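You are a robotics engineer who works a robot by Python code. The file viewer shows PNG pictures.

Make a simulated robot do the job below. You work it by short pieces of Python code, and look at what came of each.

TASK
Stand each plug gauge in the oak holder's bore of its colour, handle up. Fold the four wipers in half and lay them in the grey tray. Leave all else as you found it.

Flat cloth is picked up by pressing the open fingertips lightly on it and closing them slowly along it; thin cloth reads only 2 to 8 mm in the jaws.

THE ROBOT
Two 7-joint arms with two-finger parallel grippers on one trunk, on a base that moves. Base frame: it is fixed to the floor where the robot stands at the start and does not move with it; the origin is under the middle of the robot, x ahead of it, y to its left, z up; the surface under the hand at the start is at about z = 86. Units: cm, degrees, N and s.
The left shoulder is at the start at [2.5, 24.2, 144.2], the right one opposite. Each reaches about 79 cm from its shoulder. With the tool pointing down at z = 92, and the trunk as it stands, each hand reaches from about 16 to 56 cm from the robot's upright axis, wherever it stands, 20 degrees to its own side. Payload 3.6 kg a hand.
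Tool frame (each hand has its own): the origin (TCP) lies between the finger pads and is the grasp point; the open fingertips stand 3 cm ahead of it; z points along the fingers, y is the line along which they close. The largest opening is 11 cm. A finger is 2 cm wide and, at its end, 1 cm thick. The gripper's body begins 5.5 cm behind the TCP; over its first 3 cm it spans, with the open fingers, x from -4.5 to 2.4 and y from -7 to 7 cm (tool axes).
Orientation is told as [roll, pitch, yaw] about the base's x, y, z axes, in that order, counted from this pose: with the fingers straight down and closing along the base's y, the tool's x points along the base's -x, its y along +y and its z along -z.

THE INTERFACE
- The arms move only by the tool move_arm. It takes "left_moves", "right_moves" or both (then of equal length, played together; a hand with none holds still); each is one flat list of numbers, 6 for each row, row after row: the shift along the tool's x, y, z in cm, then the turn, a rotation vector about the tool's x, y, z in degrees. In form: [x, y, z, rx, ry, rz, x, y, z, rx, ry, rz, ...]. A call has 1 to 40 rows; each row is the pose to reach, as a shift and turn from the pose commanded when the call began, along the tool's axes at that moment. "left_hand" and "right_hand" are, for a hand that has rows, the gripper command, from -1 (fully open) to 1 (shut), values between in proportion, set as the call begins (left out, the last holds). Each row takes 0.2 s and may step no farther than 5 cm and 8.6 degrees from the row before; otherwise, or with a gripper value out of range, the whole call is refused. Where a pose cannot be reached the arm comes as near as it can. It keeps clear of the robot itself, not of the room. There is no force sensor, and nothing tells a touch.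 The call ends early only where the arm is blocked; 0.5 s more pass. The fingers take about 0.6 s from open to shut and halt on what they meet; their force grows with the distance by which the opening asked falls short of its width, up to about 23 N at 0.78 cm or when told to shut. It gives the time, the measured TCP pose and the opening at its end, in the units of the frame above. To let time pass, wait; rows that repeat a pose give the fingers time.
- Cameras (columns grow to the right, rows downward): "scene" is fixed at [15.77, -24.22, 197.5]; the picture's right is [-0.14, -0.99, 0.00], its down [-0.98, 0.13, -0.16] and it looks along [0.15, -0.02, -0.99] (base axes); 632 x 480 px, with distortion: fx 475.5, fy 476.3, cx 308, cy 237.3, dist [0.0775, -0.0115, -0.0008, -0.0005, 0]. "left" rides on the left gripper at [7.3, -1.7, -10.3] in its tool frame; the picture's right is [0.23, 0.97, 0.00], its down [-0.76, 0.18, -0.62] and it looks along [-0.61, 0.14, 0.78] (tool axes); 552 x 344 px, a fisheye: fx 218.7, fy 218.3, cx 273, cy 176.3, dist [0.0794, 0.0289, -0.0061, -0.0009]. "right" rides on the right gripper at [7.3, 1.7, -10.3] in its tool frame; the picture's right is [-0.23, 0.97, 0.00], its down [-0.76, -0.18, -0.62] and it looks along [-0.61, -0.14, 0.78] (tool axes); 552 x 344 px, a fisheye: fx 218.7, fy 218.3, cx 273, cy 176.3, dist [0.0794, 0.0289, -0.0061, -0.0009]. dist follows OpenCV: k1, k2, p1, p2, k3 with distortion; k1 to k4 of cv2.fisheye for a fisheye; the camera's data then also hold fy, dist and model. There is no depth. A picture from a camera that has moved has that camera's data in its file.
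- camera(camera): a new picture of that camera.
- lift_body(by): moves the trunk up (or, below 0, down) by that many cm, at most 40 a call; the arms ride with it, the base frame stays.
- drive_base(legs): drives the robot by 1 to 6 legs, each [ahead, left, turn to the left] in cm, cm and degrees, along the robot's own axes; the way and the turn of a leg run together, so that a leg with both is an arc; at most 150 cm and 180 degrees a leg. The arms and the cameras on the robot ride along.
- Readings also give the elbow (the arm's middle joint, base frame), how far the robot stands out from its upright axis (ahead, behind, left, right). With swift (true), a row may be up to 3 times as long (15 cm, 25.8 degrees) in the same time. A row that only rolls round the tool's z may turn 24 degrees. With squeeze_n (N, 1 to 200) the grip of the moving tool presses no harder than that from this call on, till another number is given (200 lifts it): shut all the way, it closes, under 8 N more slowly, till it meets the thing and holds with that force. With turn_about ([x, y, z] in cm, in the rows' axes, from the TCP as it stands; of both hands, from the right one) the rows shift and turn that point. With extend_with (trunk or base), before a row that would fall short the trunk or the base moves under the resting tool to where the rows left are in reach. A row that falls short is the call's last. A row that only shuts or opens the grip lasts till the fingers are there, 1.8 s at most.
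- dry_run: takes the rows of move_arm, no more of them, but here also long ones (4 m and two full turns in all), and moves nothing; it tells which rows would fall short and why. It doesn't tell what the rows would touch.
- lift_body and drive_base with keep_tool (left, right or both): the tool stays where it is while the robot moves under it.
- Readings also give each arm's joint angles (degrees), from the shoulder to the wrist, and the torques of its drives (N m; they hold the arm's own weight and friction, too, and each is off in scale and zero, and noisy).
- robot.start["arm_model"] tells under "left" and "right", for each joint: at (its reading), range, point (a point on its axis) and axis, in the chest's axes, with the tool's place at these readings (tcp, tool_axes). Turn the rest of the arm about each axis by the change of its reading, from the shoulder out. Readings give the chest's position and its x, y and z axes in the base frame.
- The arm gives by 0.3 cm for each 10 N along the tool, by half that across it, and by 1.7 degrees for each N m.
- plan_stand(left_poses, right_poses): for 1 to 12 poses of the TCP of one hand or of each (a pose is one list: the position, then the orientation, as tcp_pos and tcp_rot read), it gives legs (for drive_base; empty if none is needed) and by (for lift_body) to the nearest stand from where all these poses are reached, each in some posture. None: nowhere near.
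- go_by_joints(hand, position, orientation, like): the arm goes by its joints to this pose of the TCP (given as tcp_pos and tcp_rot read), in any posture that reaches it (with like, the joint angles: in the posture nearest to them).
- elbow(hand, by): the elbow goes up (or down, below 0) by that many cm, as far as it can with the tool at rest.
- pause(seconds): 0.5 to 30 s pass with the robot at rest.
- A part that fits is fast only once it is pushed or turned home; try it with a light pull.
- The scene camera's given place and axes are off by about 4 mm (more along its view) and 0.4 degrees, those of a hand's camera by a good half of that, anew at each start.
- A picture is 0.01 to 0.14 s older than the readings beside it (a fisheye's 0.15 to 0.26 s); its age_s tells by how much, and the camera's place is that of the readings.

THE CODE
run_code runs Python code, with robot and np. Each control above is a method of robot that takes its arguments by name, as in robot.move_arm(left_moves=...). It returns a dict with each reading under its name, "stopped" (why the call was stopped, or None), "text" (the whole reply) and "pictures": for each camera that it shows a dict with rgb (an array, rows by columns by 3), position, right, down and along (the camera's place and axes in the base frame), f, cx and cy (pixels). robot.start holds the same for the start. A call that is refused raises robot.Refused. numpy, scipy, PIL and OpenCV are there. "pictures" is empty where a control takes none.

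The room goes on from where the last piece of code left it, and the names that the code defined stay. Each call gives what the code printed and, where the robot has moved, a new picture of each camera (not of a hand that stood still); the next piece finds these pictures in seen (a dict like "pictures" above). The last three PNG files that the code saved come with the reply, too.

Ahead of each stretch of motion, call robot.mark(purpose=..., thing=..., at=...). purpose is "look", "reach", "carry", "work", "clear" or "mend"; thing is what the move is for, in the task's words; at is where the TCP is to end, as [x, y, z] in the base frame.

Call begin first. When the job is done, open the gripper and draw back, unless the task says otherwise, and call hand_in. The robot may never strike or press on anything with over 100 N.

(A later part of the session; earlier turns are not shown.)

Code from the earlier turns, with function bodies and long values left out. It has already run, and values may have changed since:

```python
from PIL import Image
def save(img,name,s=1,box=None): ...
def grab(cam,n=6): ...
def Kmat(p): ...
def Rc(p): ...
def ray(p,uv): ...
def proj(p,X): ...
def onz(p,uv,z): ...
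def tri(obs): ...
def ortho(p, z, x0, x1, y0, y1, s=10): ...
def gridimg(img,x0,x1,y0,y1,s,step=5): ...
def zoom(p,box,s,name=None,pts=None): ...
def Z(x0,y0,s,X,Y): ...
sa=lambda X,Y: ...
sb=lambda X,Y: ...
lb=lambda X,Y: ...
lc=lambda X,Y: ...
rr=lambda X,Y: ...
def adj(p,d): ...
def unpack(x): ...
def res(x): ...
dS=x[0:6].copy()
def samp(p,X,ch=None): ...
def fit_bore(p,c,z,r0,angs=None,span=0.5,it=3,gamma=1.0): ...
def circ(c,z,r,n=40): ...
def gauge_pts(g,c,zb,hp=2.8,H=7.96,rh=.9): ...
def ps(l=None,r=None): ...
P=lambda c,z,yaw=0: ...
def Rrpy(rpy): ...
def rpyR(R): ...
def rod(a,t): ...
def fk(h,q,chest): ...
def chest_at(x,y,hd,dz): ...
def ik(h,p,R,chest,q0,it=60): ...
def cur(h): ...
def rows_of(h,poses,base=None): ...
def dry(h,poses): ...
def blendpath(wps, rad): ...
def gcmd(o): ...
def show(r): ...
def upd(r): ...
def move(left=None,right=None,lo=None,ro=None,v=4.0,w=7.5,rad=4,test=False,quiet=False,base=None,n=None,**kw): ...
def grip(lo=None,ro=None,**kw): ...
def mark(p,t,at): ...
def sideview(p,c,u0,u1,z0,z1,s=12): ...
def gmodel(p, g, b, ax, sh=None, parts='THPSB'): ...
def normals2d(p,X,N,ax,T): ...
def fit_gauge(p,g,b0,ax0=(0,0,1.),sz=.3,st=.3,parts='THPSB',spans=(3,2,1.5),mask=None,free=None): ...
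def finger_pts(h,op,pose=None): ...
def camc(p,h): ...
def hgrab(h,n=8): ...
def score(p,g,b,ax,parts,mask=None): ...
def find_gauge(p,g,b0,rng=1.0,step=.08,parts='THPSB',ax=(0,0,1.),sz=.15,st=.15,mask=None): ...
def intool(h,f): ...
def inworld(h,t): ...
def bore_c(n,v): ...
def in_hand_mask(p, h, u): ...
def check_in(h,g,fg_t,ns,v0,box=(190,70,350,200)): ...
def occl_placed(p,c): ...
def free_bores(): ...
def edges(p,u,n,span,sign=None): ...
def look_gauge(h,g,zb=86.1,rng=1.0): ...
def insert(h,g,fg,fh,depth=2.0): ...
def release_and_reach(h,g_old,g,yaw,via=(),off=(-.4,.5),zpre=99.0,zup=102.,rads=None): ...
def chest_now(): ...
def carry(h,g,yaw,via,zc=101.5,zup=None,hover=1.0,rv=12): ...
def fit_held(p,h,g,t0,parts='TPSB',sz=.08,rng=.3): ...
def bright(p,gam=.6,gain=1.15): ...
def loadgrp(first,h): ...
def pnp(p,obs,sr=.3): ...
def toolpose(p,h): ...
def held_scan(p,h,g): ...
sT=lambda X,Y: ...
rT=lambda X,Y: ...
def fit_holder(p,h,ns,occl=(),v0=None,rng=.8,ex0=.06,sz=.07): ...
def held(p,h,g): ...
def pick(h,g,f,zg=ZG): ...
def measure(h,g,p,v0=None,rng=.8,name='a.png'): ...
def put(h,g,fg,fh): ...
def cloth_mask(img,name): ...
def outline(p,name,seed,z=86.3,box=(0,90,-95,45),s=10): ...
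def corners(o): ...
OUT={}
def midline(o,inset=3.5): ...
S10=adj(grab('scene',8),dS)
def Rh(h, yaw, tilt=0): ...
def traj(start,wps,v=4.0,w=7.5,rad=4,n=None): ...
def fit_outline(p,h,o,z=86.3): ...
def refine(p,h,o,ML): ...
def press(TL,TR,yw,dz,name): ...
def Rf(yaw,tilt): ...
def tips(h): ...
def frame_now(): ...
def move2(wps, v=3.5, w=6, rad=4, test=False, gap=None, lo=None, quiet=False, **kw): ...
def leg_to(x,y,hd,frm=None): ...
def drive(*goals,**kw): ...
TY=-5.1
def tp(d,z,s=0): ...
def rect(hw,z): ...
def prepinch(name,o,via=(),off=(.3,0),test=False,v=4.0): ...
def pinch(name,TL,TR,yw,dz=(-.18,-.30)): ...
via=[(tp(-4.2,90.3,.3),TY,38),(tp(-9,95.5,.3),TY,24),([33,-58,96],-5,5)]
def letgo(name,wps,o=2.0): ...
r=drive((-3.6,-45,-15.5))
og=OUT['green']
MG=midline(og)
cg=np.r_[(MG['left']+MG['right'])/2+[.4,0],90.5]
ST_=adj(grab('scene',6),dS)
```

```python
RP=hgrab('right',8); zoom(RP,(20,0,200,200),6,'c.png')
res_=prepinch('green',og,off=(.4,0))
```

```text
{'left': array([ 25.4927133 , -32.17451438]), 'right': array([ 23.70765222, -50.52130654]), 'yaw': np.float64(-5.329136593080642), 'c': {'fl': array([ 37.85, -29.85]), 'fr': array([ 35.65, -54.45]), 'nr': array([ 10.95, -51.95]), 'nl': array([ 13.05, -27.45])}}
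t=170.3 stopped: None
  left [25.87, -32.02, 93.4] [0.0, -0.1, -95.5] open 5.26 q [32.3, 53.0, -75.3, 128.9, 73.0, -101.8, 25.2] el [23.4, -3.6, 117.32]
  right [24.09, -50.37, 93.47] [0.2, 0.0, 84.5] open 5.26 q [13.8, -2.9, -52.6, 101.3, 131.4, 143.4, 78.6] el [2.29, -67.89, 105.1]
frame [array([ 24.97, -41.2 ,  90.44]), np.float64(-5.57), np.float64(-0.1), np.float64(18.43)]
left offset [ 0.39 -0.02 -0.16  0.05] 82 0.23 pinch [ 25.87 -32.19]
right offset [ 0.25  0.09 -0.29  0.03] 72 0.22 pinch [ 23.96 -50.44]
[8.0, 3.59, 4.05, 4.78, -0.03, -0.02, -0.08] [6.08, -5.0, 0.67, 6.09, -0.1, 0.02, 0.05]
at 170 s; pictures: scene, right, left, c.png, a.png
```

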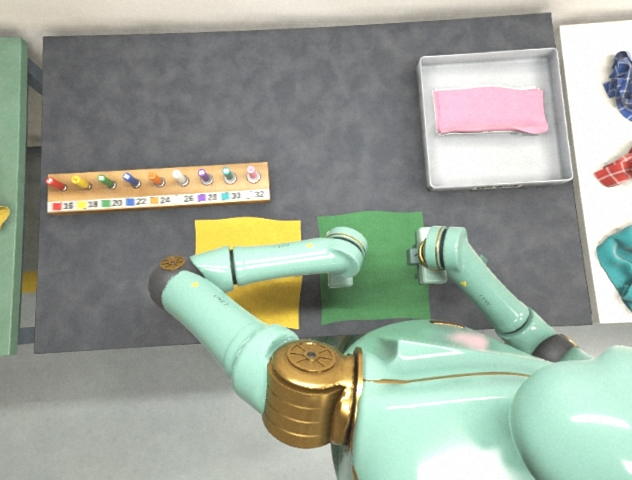

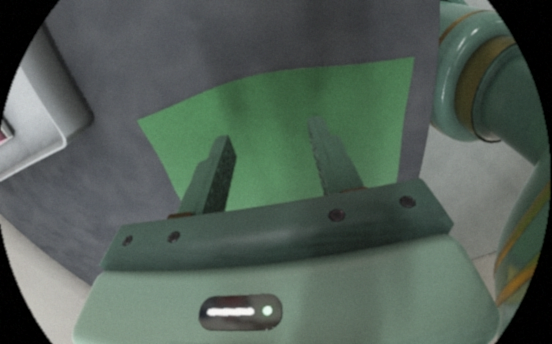

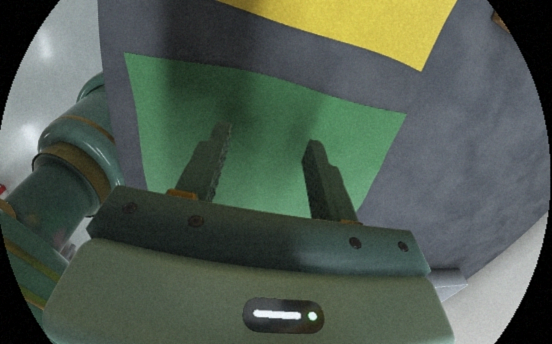

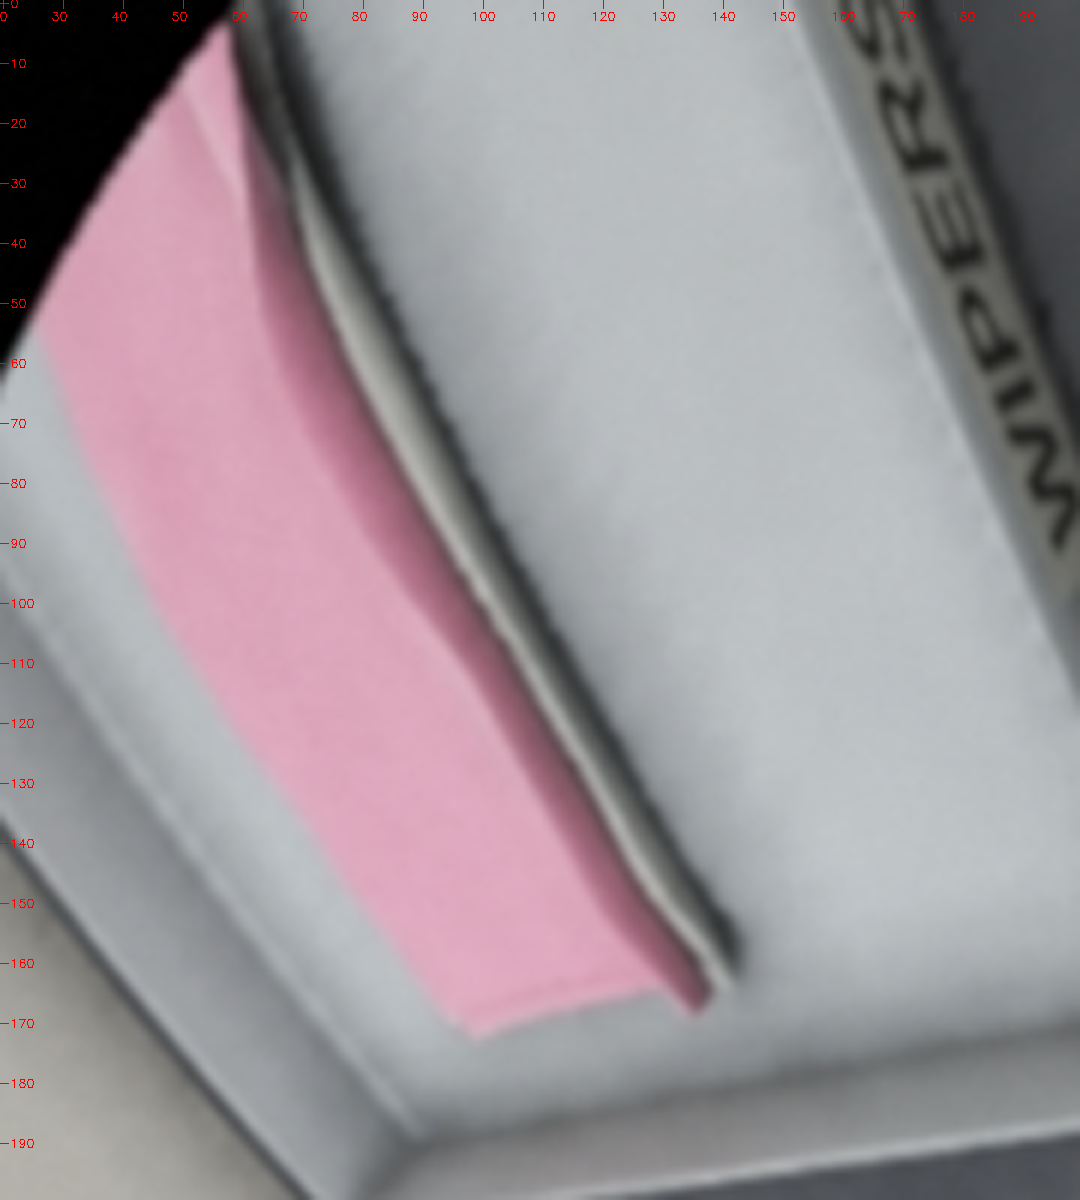

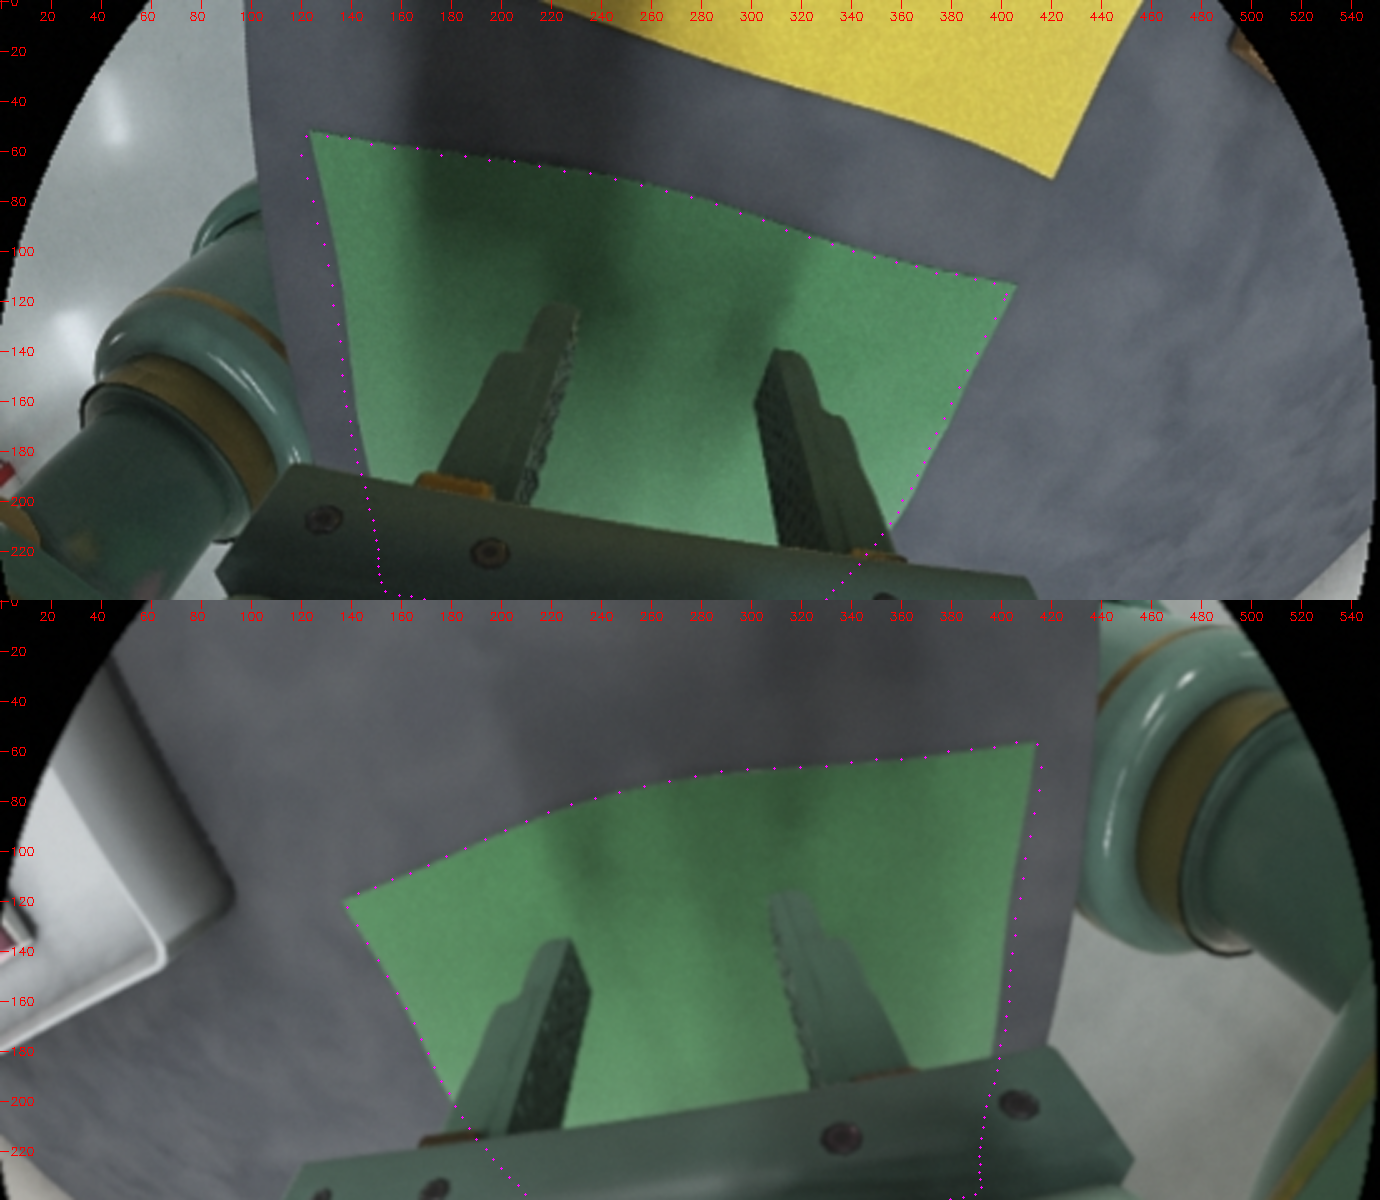

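```python
TL,TR,yw=res_; TL[2]=86.3; TR[2]=86.28
pinch('green',TL,TR,yw)
```

```text
t=172.4 stopped: None
  left [25.79, -32.19, 89.34] [0.1, 0.0, -95.1] open 5.18 q [28.9, 50.3, -76.3, 122.0, 66.2, -95.8, 20.9] el [22.49, -4.4, 115.72]
  right [24.01, -50.41, 89.22] [-0.3, 0.2, 85.0] open 4.34 q [10.2, -3.7, -50.6, 95.0, 137.2, 128.9, 84.6] el [0.6, -67.13, 104.69]
aim [ 25.87 -32.19  89.12] [ 23.96 -50.44  88.98]
held off by 0.22 0.24 [8.09, 3.5, 3.62, 3.55, -0.15, -0.03, -0.04] [4.14, -4.04, -0.44, 4.57, 0.02, 0.14, 0.09]
t=178.1 stopped: None
  left [25.83, -32.27, 89.34] [0.3, 0.1, -95.3] open 0.0 q [29.0, 50.1, -76.4, 121.9, 66.1, -96.0, 20.9] el [22.6, -4.5, 115.59]
  right [24.02, -50.4, 89.23] [-0.4, -0.1, 84.7] open 0.26 q [9.7, -3.9, -50.1, 95.2, 136.9, 128.6, 84.5] el [0.4, -66.9, 104.62]
Traceback (most recent call last):
  File "code74", line 3, in <module>
    pinch('green',TL,TR,yw)
    ~~~~~^^^^^^^^^^^^^^^^^^
  File "code68", line 13, in pinch
    Image.fromarray(np.hstack([Oleft,Oright])).save('b.png'); return True
                    ~~~~~~~~~^^^^^^^^^^^^^^^^
ValueError: all the input array dimensions except for the concatenation axis must match exactly, but along dimension 0, the array at index 0 has size 512 and the array at index 1 has size 511
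at 178 s; pictures: scene, right, left, a.png
```

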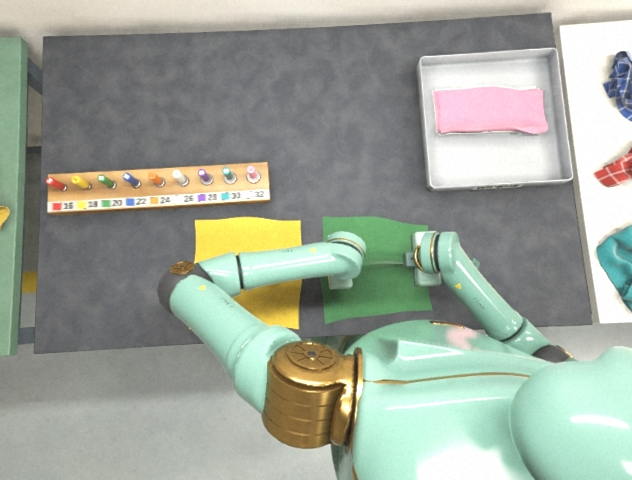

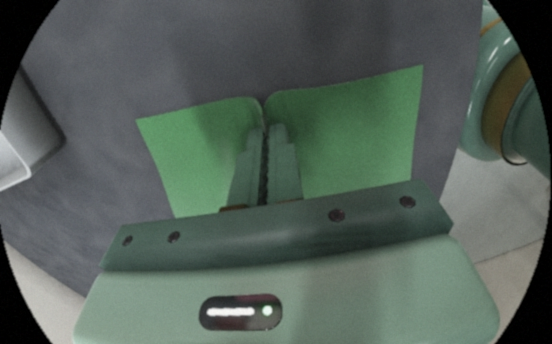

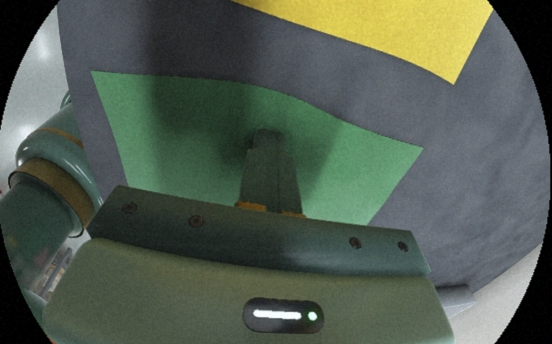

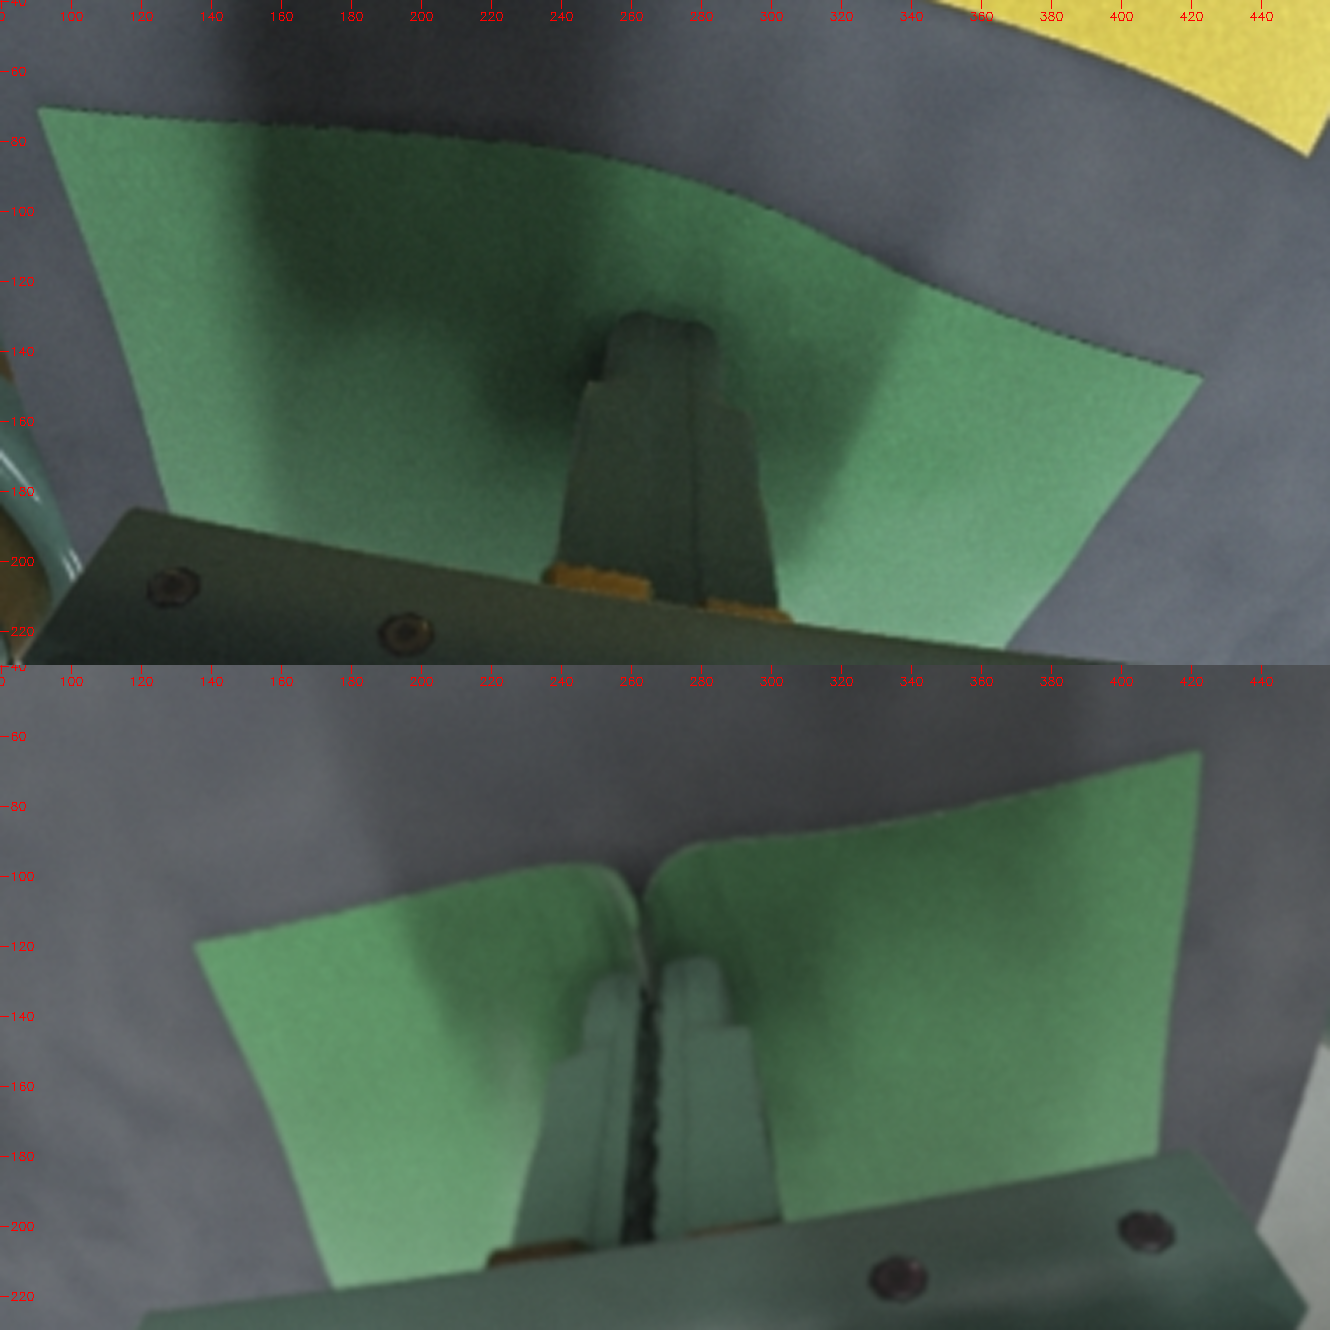

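```python
import inspect
print(cur('left'),cur('right'))
from PIL import Image
S=grab('scene',2)
Image.fromarray(S['rgb']).resize((1264,960)).save('a.png')
L=hgrab('left',2); Image.fromarray(L['rgb']).resize((1104,688)).save('b.png')
R=hgrab('right',2); Image.fromarray(R['rgb']).resize((1104,688)).save('c.png')
```

```text
(array([ 25.83, -32.27,  89.34]), array([[ 0.09237045,  0.9957102 ,  0.00537479],
       [ 0.99572318, -0.09237842,  0.00125419],
       [ 0.00174533,  0.00523596, -0.99998477]])) (array([ 24.02, -50.4 ,  89.23]), array([[-0.09237045, -0.99569931,  0.00711263],
       [-0.99572318,  0.09238047,  0.00109296],
       [-0.00174533, -0.00698125, -0.99997411]]))
at 178 s; pictures: a.png, b.png, c.png
```

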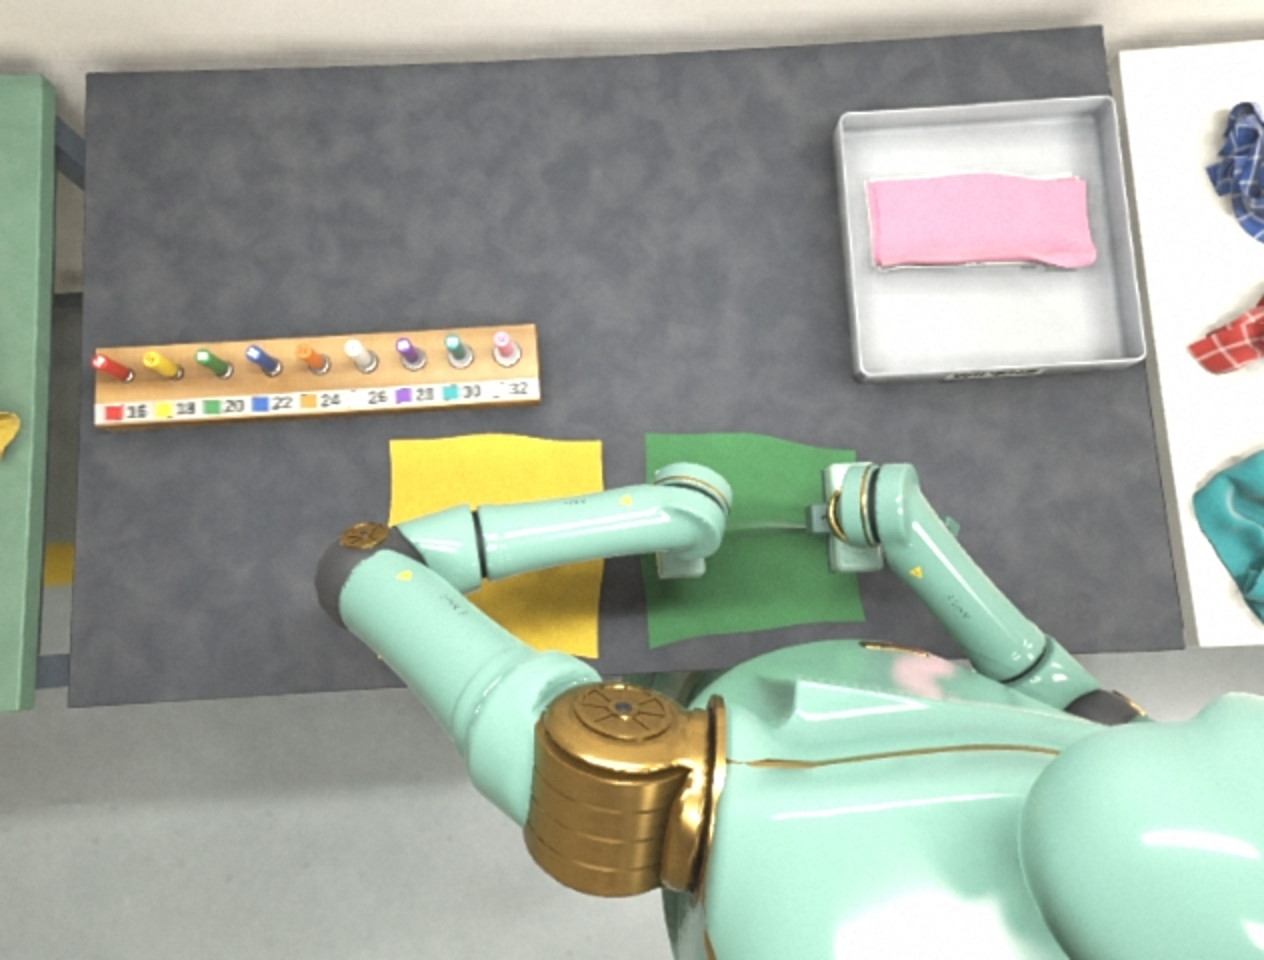

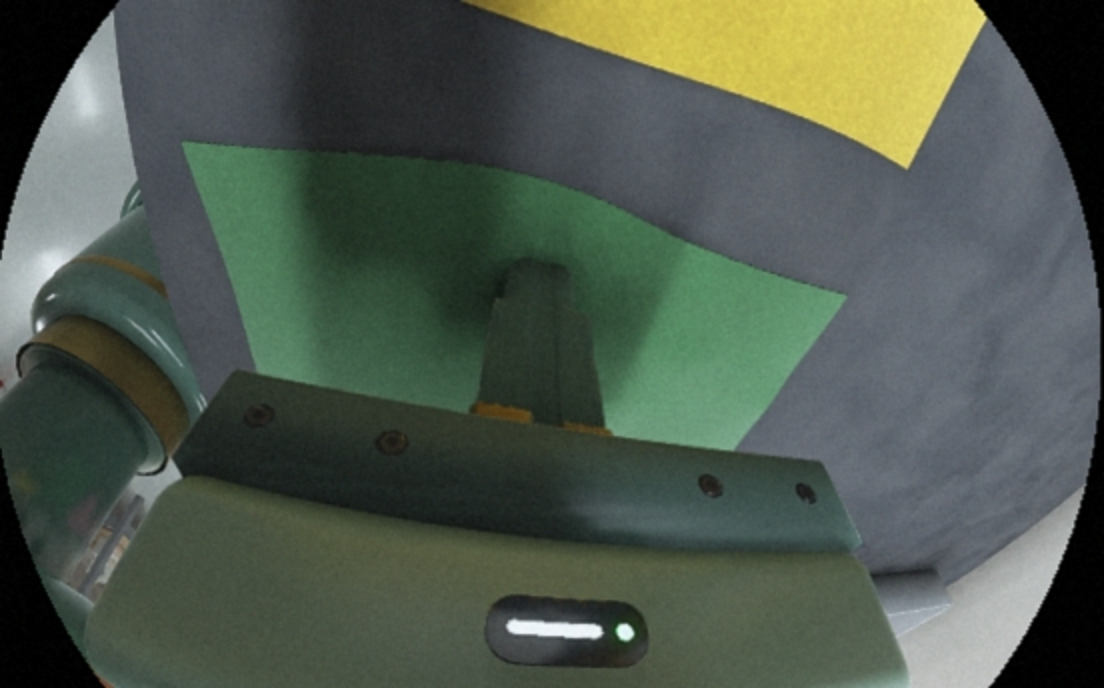

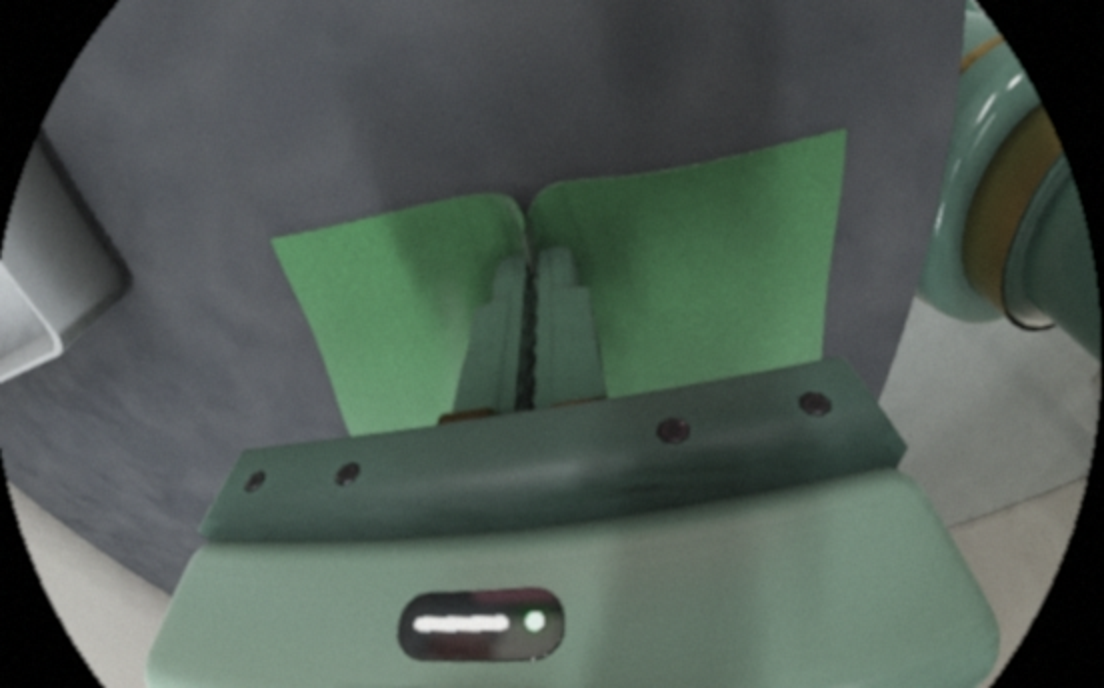

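```python
a=onz(L,(183/2,142/2),86.3); b=onz(L,(846/2,296/2),86.3); print(a,b,(a+b)/2,np.linalg.norm(a-b))
u=(b-a)/np.linalg.norm(b-a); print('yaw',np.degrees(np.arctan2(u[1],u[0])),'along offset of tips',(tips('left')-(a+b)/2)@u)
a2=onz(R,(846/2,130/2),86.3); b2=onz(R,(272/2,239/2),86.3); print(a2,b2,(a2+b2)/2,np.linalg.norm(a2-b2)); u2=(b2-a2)/np.linalg.norm(b2-a2); print((tips('right')-(a2+b2)/2)@u2)
zoom(S,(300,200,460,340),7,'a.png')
im=ortho(L,86.3,10,42,-42,-22,20); Image.fromarray(gridimg(im,10,42,-42,-22,20,step=2)).save('b.png')
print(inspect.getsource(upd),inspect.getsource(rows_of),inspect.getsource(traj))
```

```text
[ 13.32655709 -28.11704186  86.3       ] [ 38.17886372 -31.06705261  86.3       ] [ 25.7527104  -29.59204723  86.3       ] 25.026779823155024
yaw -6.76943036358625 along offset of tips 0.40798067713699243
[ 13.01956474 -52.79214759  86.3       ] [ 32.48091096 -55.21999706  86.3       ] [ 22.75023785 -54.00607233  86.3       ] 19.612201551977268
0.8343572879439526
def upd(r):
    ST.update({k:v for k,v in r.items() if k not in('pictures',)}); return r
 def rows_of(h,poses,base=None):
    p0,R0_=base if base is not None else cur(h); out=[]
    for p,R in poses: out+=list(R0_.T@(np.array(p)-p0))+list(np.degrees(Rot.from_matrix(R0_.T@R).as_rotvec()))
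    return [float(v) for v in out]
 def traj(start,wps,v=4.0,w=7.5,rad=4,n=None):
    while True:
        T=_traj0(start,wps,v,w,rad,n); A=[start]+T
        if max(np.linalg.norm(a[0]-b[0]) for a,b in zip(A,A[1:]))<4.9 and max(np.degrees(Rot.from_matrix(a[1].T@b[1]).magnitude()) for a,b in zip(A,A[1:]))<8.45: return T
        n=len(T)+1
at 178 s; pictures: a.png, b.png
```

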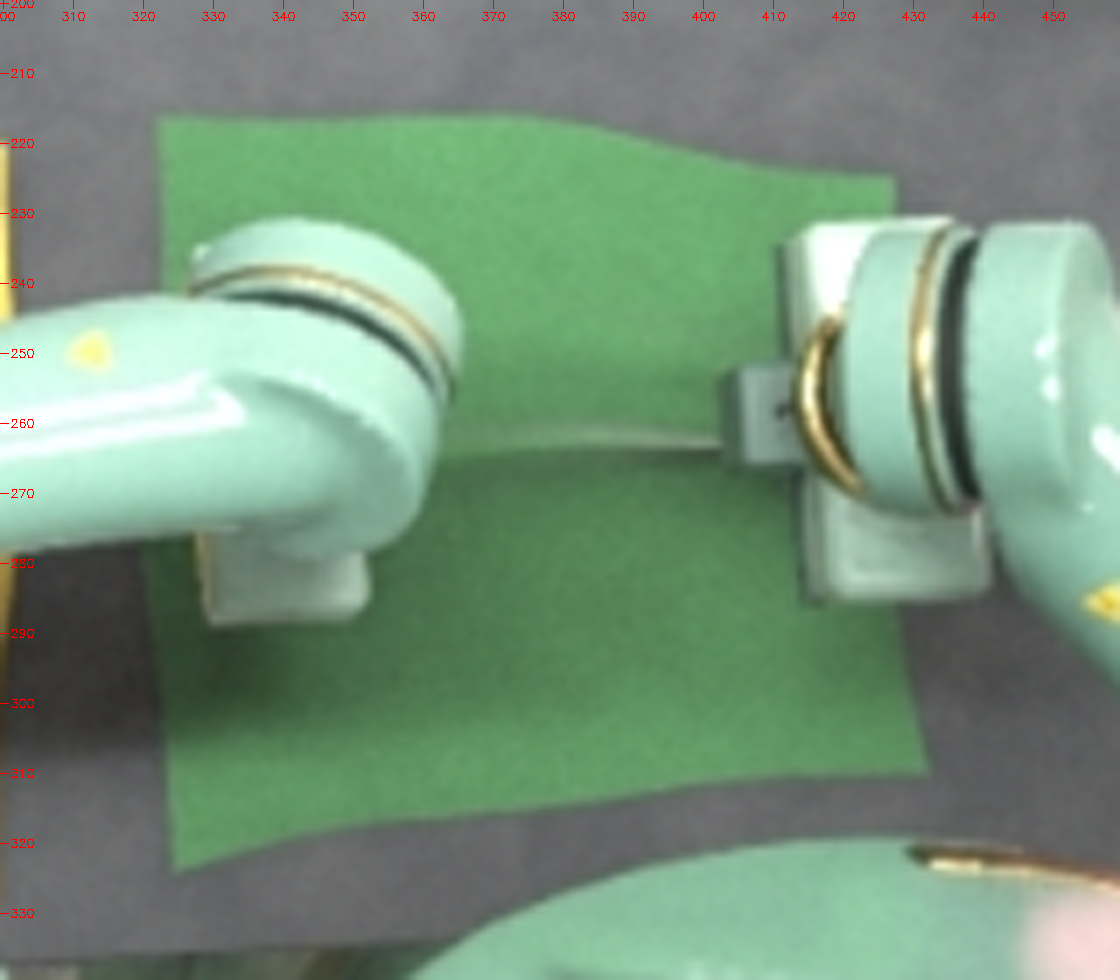

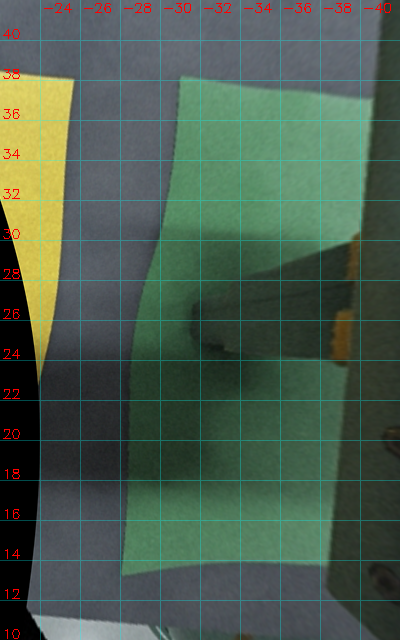

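```python
yw=-5.33
A=np.array([25.68,-32.5,88.92])
mark('mend','green wiper',A)
p,_=cur('left')
r=move(left=[(p+[0,0,1.3],Rh('left',yw))],v=1.3,n=1)
r=move(left=[(A+[0,0,1.9],Rh('left',yw))],lo=5.2,n=2,squeeze_n=200)
r=move(left=[(A,Rh('left',yw))],v=1.0)
print('held off',r['left_tcp_pos'][2]-A[2],r['left_joint torques'])
L=hgrab('left',4); zoom(L,(120,40,420,230),4,'a.png')
```

```text
t=179.8 stopped: None
  left [25.91, -32.21, 90.47] [-0.3, 0.1, -95.3] open 0.0 q [30.1, 50.9, -76.0, 123.7, 68.8, -97.8, 21.9] el [22.9, -4.2, 116.1]
  right [24.03, -50.4, 89.23] [-0.4, -0.1, 84.7] open 0.26 q [9.7, -3.9, -50.1, 95.3, 136.9, 128.6, 84.5] el [0.4, -66.9, 104.62]
t=180.8 stopped: None
  left [25.68, -32.5, 90.82] [0.3, 0.0, -95.2] open 5.21 q [30.1, 50.6, -76.2, 124.6, 68.5, -98.8, 23.3] el [22.88, -4.4, 116.0]
  right [24.03, -50.4, 89.23] [-0.4, -0.1, 84.7] open 0.26 q [9.7, -3.9, -50.1, 95.3, 136.9, 128.6, 84.5] el [0.4, -66.9, 104.62]
t=181.9 stopped: None
  left [25.67, -32.56, 89.34] [0.2, 0.1, -95.2] open 5.18 q [29.0, 49.6, -76.5, 121.8, 66.2, -96.4, 21.4] el [22.61, -4.68, 115.4]
  right [24.01, -50.4, 89.23] [-0.5, -0.1, 84.7] open 0.26 q [9.6, -3.9, -50.0, 95.2, 137.0, 128.4, 84.6] el [0.41, -66.91, 104.7]
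held off 0.4200000000000017 [5.76, 2.94, 2.13, 2.62, -0.16, 0.21, -0.07]
at 182 s; pictures: scene, left, a.png
```

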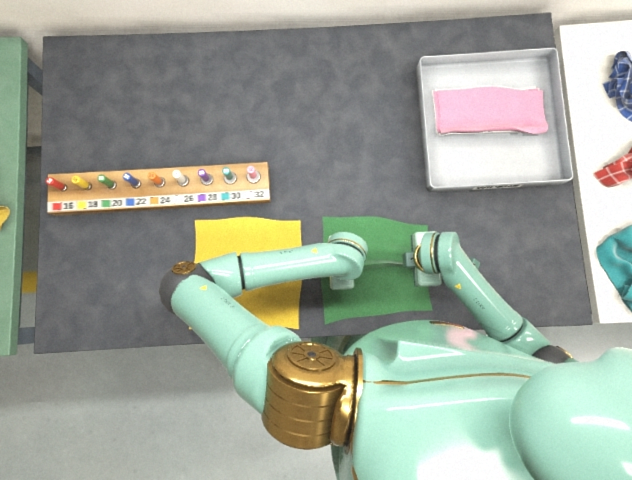

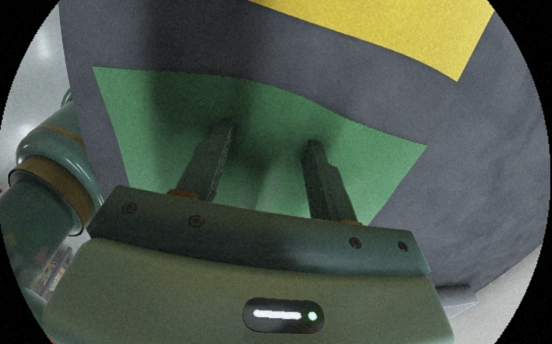

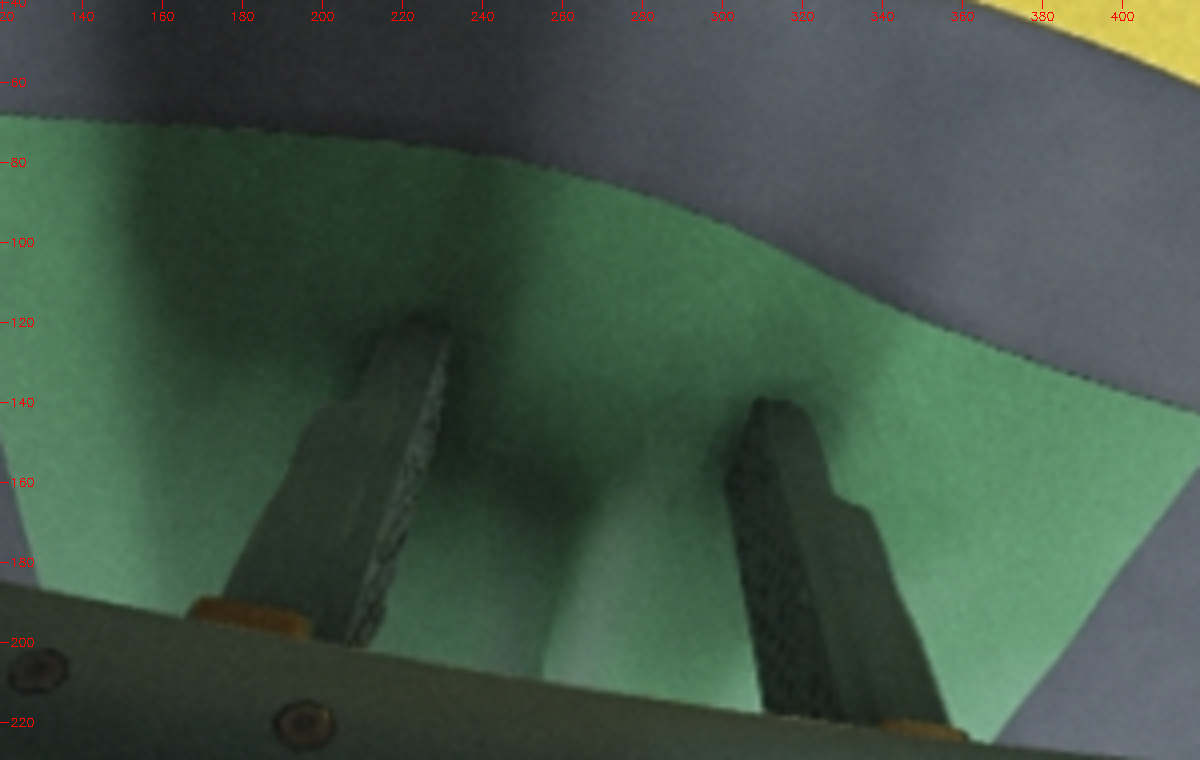

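```python
mark('mend','green wiper',[25.68,-32.5,89.3])
r=upd(robot.move_arm(left_moves=[0,0,-.06,0,0,0],left_hand=1,squeeze_n=7.5)); show(r)
r=upd(robot.pause(seconds=float(max(.5,r['left_opening']/1.0+.1)))); show(r)
L=hgrab('left',4); zoom(L,(80,40,460,230),3.5,'a.png')
```

```text
t=183.4 stopped: None
  left [25.78, -32.58, 89.34] [0.4, -0.2, -95.3] open 4.27 q [28.9, 49.7, -76.4, 121.9, 65.9, -96.0, 21.1] el [22.61, -4.6, 115.51]
  right [24.02, -50.4, 89.23] [-0.5, -0.1, 84.7] open 0.26 q [9.7, -3.9, -50.1, 95.2, 136.9, 128.5, 84.5] el [0.42, -66.9, 104.6]
t=187.8 stopped: None
  left [25.83, -32.61, 89.34] [0.3, -0.2, -95.6] open 1.8 q [29.1, 49.6, -76.4, 121.8, 66.1, -96.1, 20.8] el [22.58, -4.69, 115.5]
  right [24.02, -50.4, 89.23] [-0.5, -0.1, 84.7] open 0.26 q [9.7, -3.9, -50.1, 95.2, 136.9, 128.6, 84.5] el [0.42, -66.9, 104.6]
at 188 s; pictures: scene, left, a.png
```

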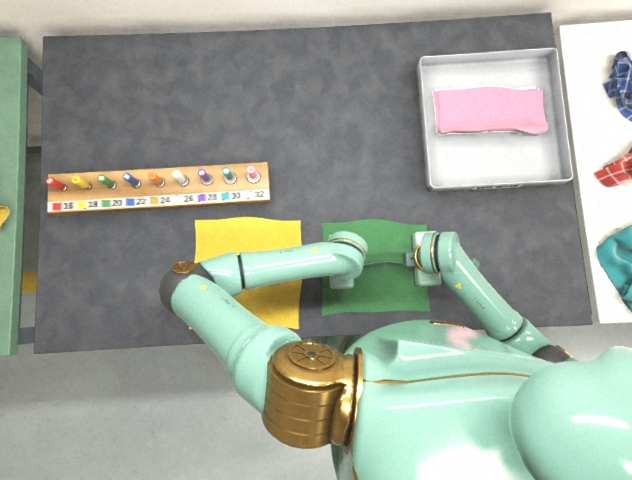

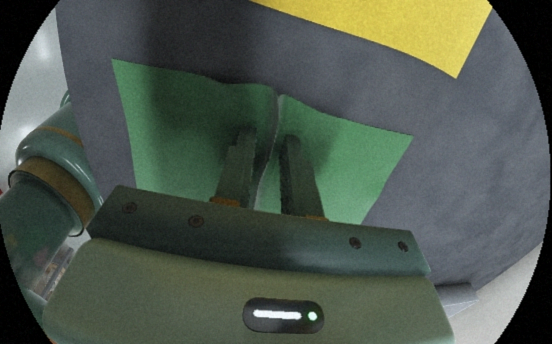

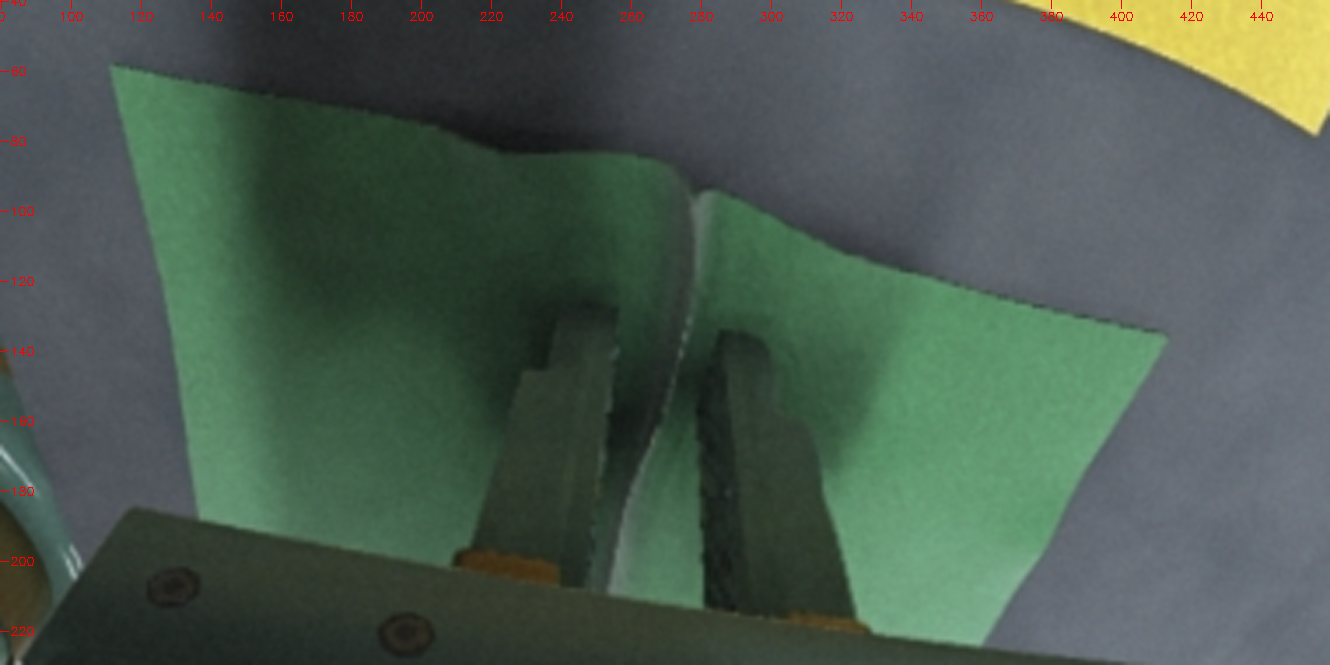

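```python
r=robot.camera(camera='left'); print({k:v for k,v in r.items() if k not in ('pictures','text')})
```

```text
{'stopped': None, 'taken': ''}
at 188 s; pictures: none, as the robot has not moved
```

```python
r=upd(robot.move_arm(left_moves=[0,0,-.12,0,0,0],left_hand=1,squeeze_n=12)); show(r)
L=hgrab('left',4); zoom(L,(80,40,460,230),3.5,'a.png')
```

```text
t=188.6 stopped: None
  left [25.77, -32.6, 89.35] [0.0, -0.1, -95.4] open 0.36 q [29.1, 49.6, -76.4, 121.8, 66.4, -96.2, 20.9] el [22.58, -4.69, 115.5]
  right [24.03, -50.4, 89.23] [-0.4, -0.1, 84.7] open 0.26 q [9.7, -3.9, -50.1, 95.3, 136.9, 128.6, 84.5] el [0.42, -66.9, 104.6]
at 189 s; pictures: scene, left, a.png
```

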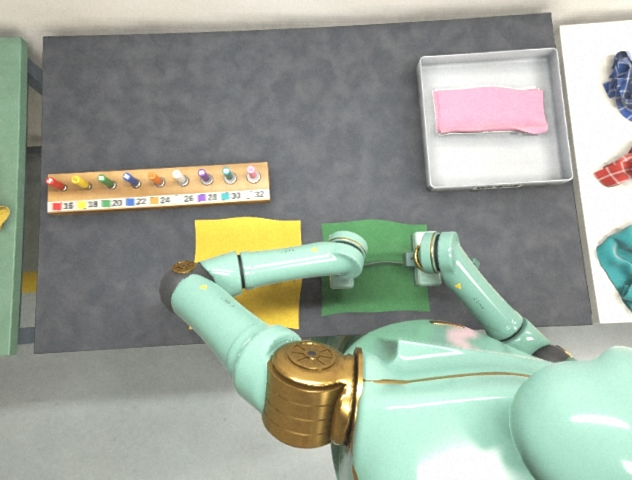

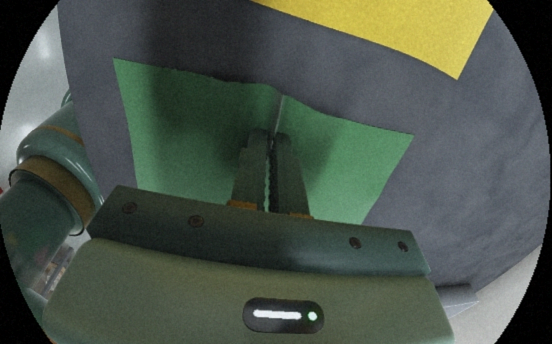

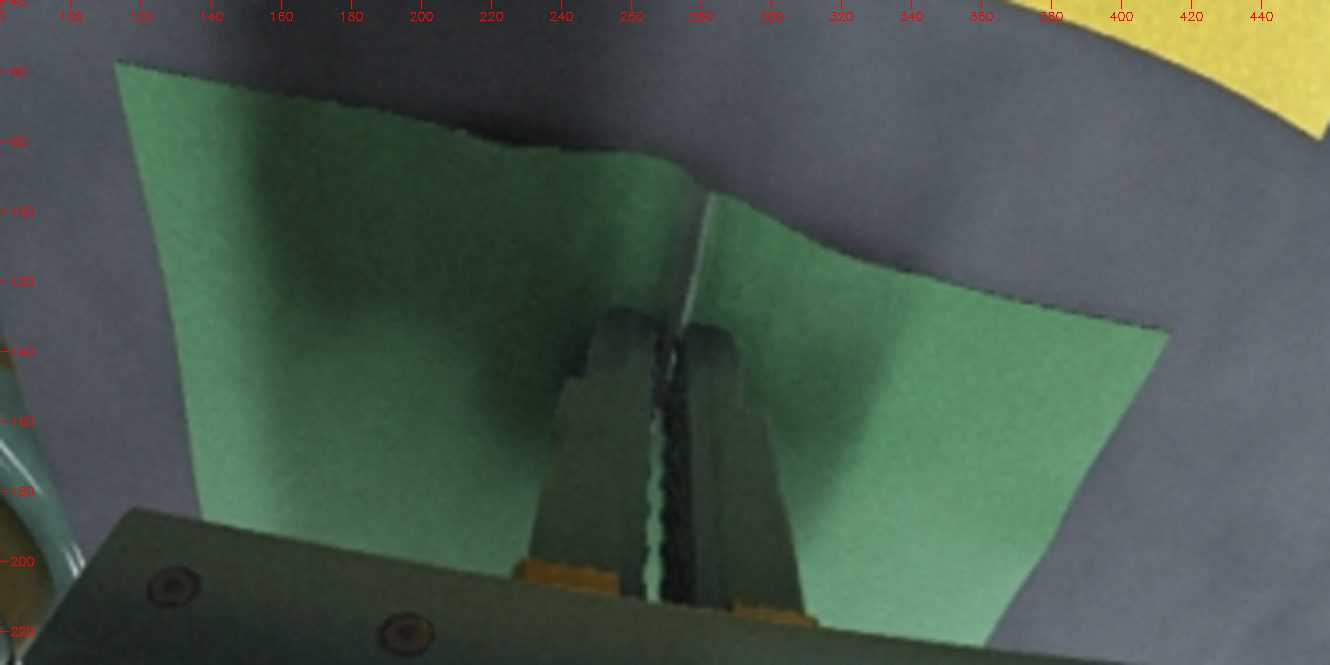

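```python
c,yaw,tilt,g=frame_now(); print(c,yaw,tilt,g)
mark('carry','green wiper',tp(-3,103,.3))
r=move2([(c+[0,0,13.5],yaw,0),(tp(-18,105,.6),TY,15),(tp(-3,103.8,.3),TY,28),(tp(-3,100.3,.3),TY,28)],v=3.2,rad=[4,8,3])
S=adj(grab('scene',4),dS); L=hgrab('left',6); R=hgrab('right',6)
zoom(S,(400,30,600,230),5,'a.png')
Image.fromarray(np.vstack([zoom(L,(0,0,552,260),2.3),zoom(R,(0,0,552,260),2.3)])).save('b.png')
```

```text
[ 24.91042256 -41.50096693  86.29004112] -5.5160875470222 0.1999116206724616 17.874279734742196
t=194.2 stopped: None
  left [51.67, -64.27, 102.59] [27.8, -0.1, -95.2] open 0.24 q [66.5, -7.4, -76.0, 51.4, 60.4, -91.2, 7.7] el [31.51, -37.01, 122.61]
  right [50.19, -82.21, 102.66] [-27.9, 0.1, 84.9] open 0.26 q [39.7, -6.5, 6.7, 73.5, 146.4, 99.9, 44.8] el [14.79, -72.11, 112.29]
frame [array([ 52.33, -73.37,  99.97]), np.float64(-4.7), np.float64(27.85), np.float64(18.0)]
at 195 s; pictures: scene, right, left, a.png, b.png
```

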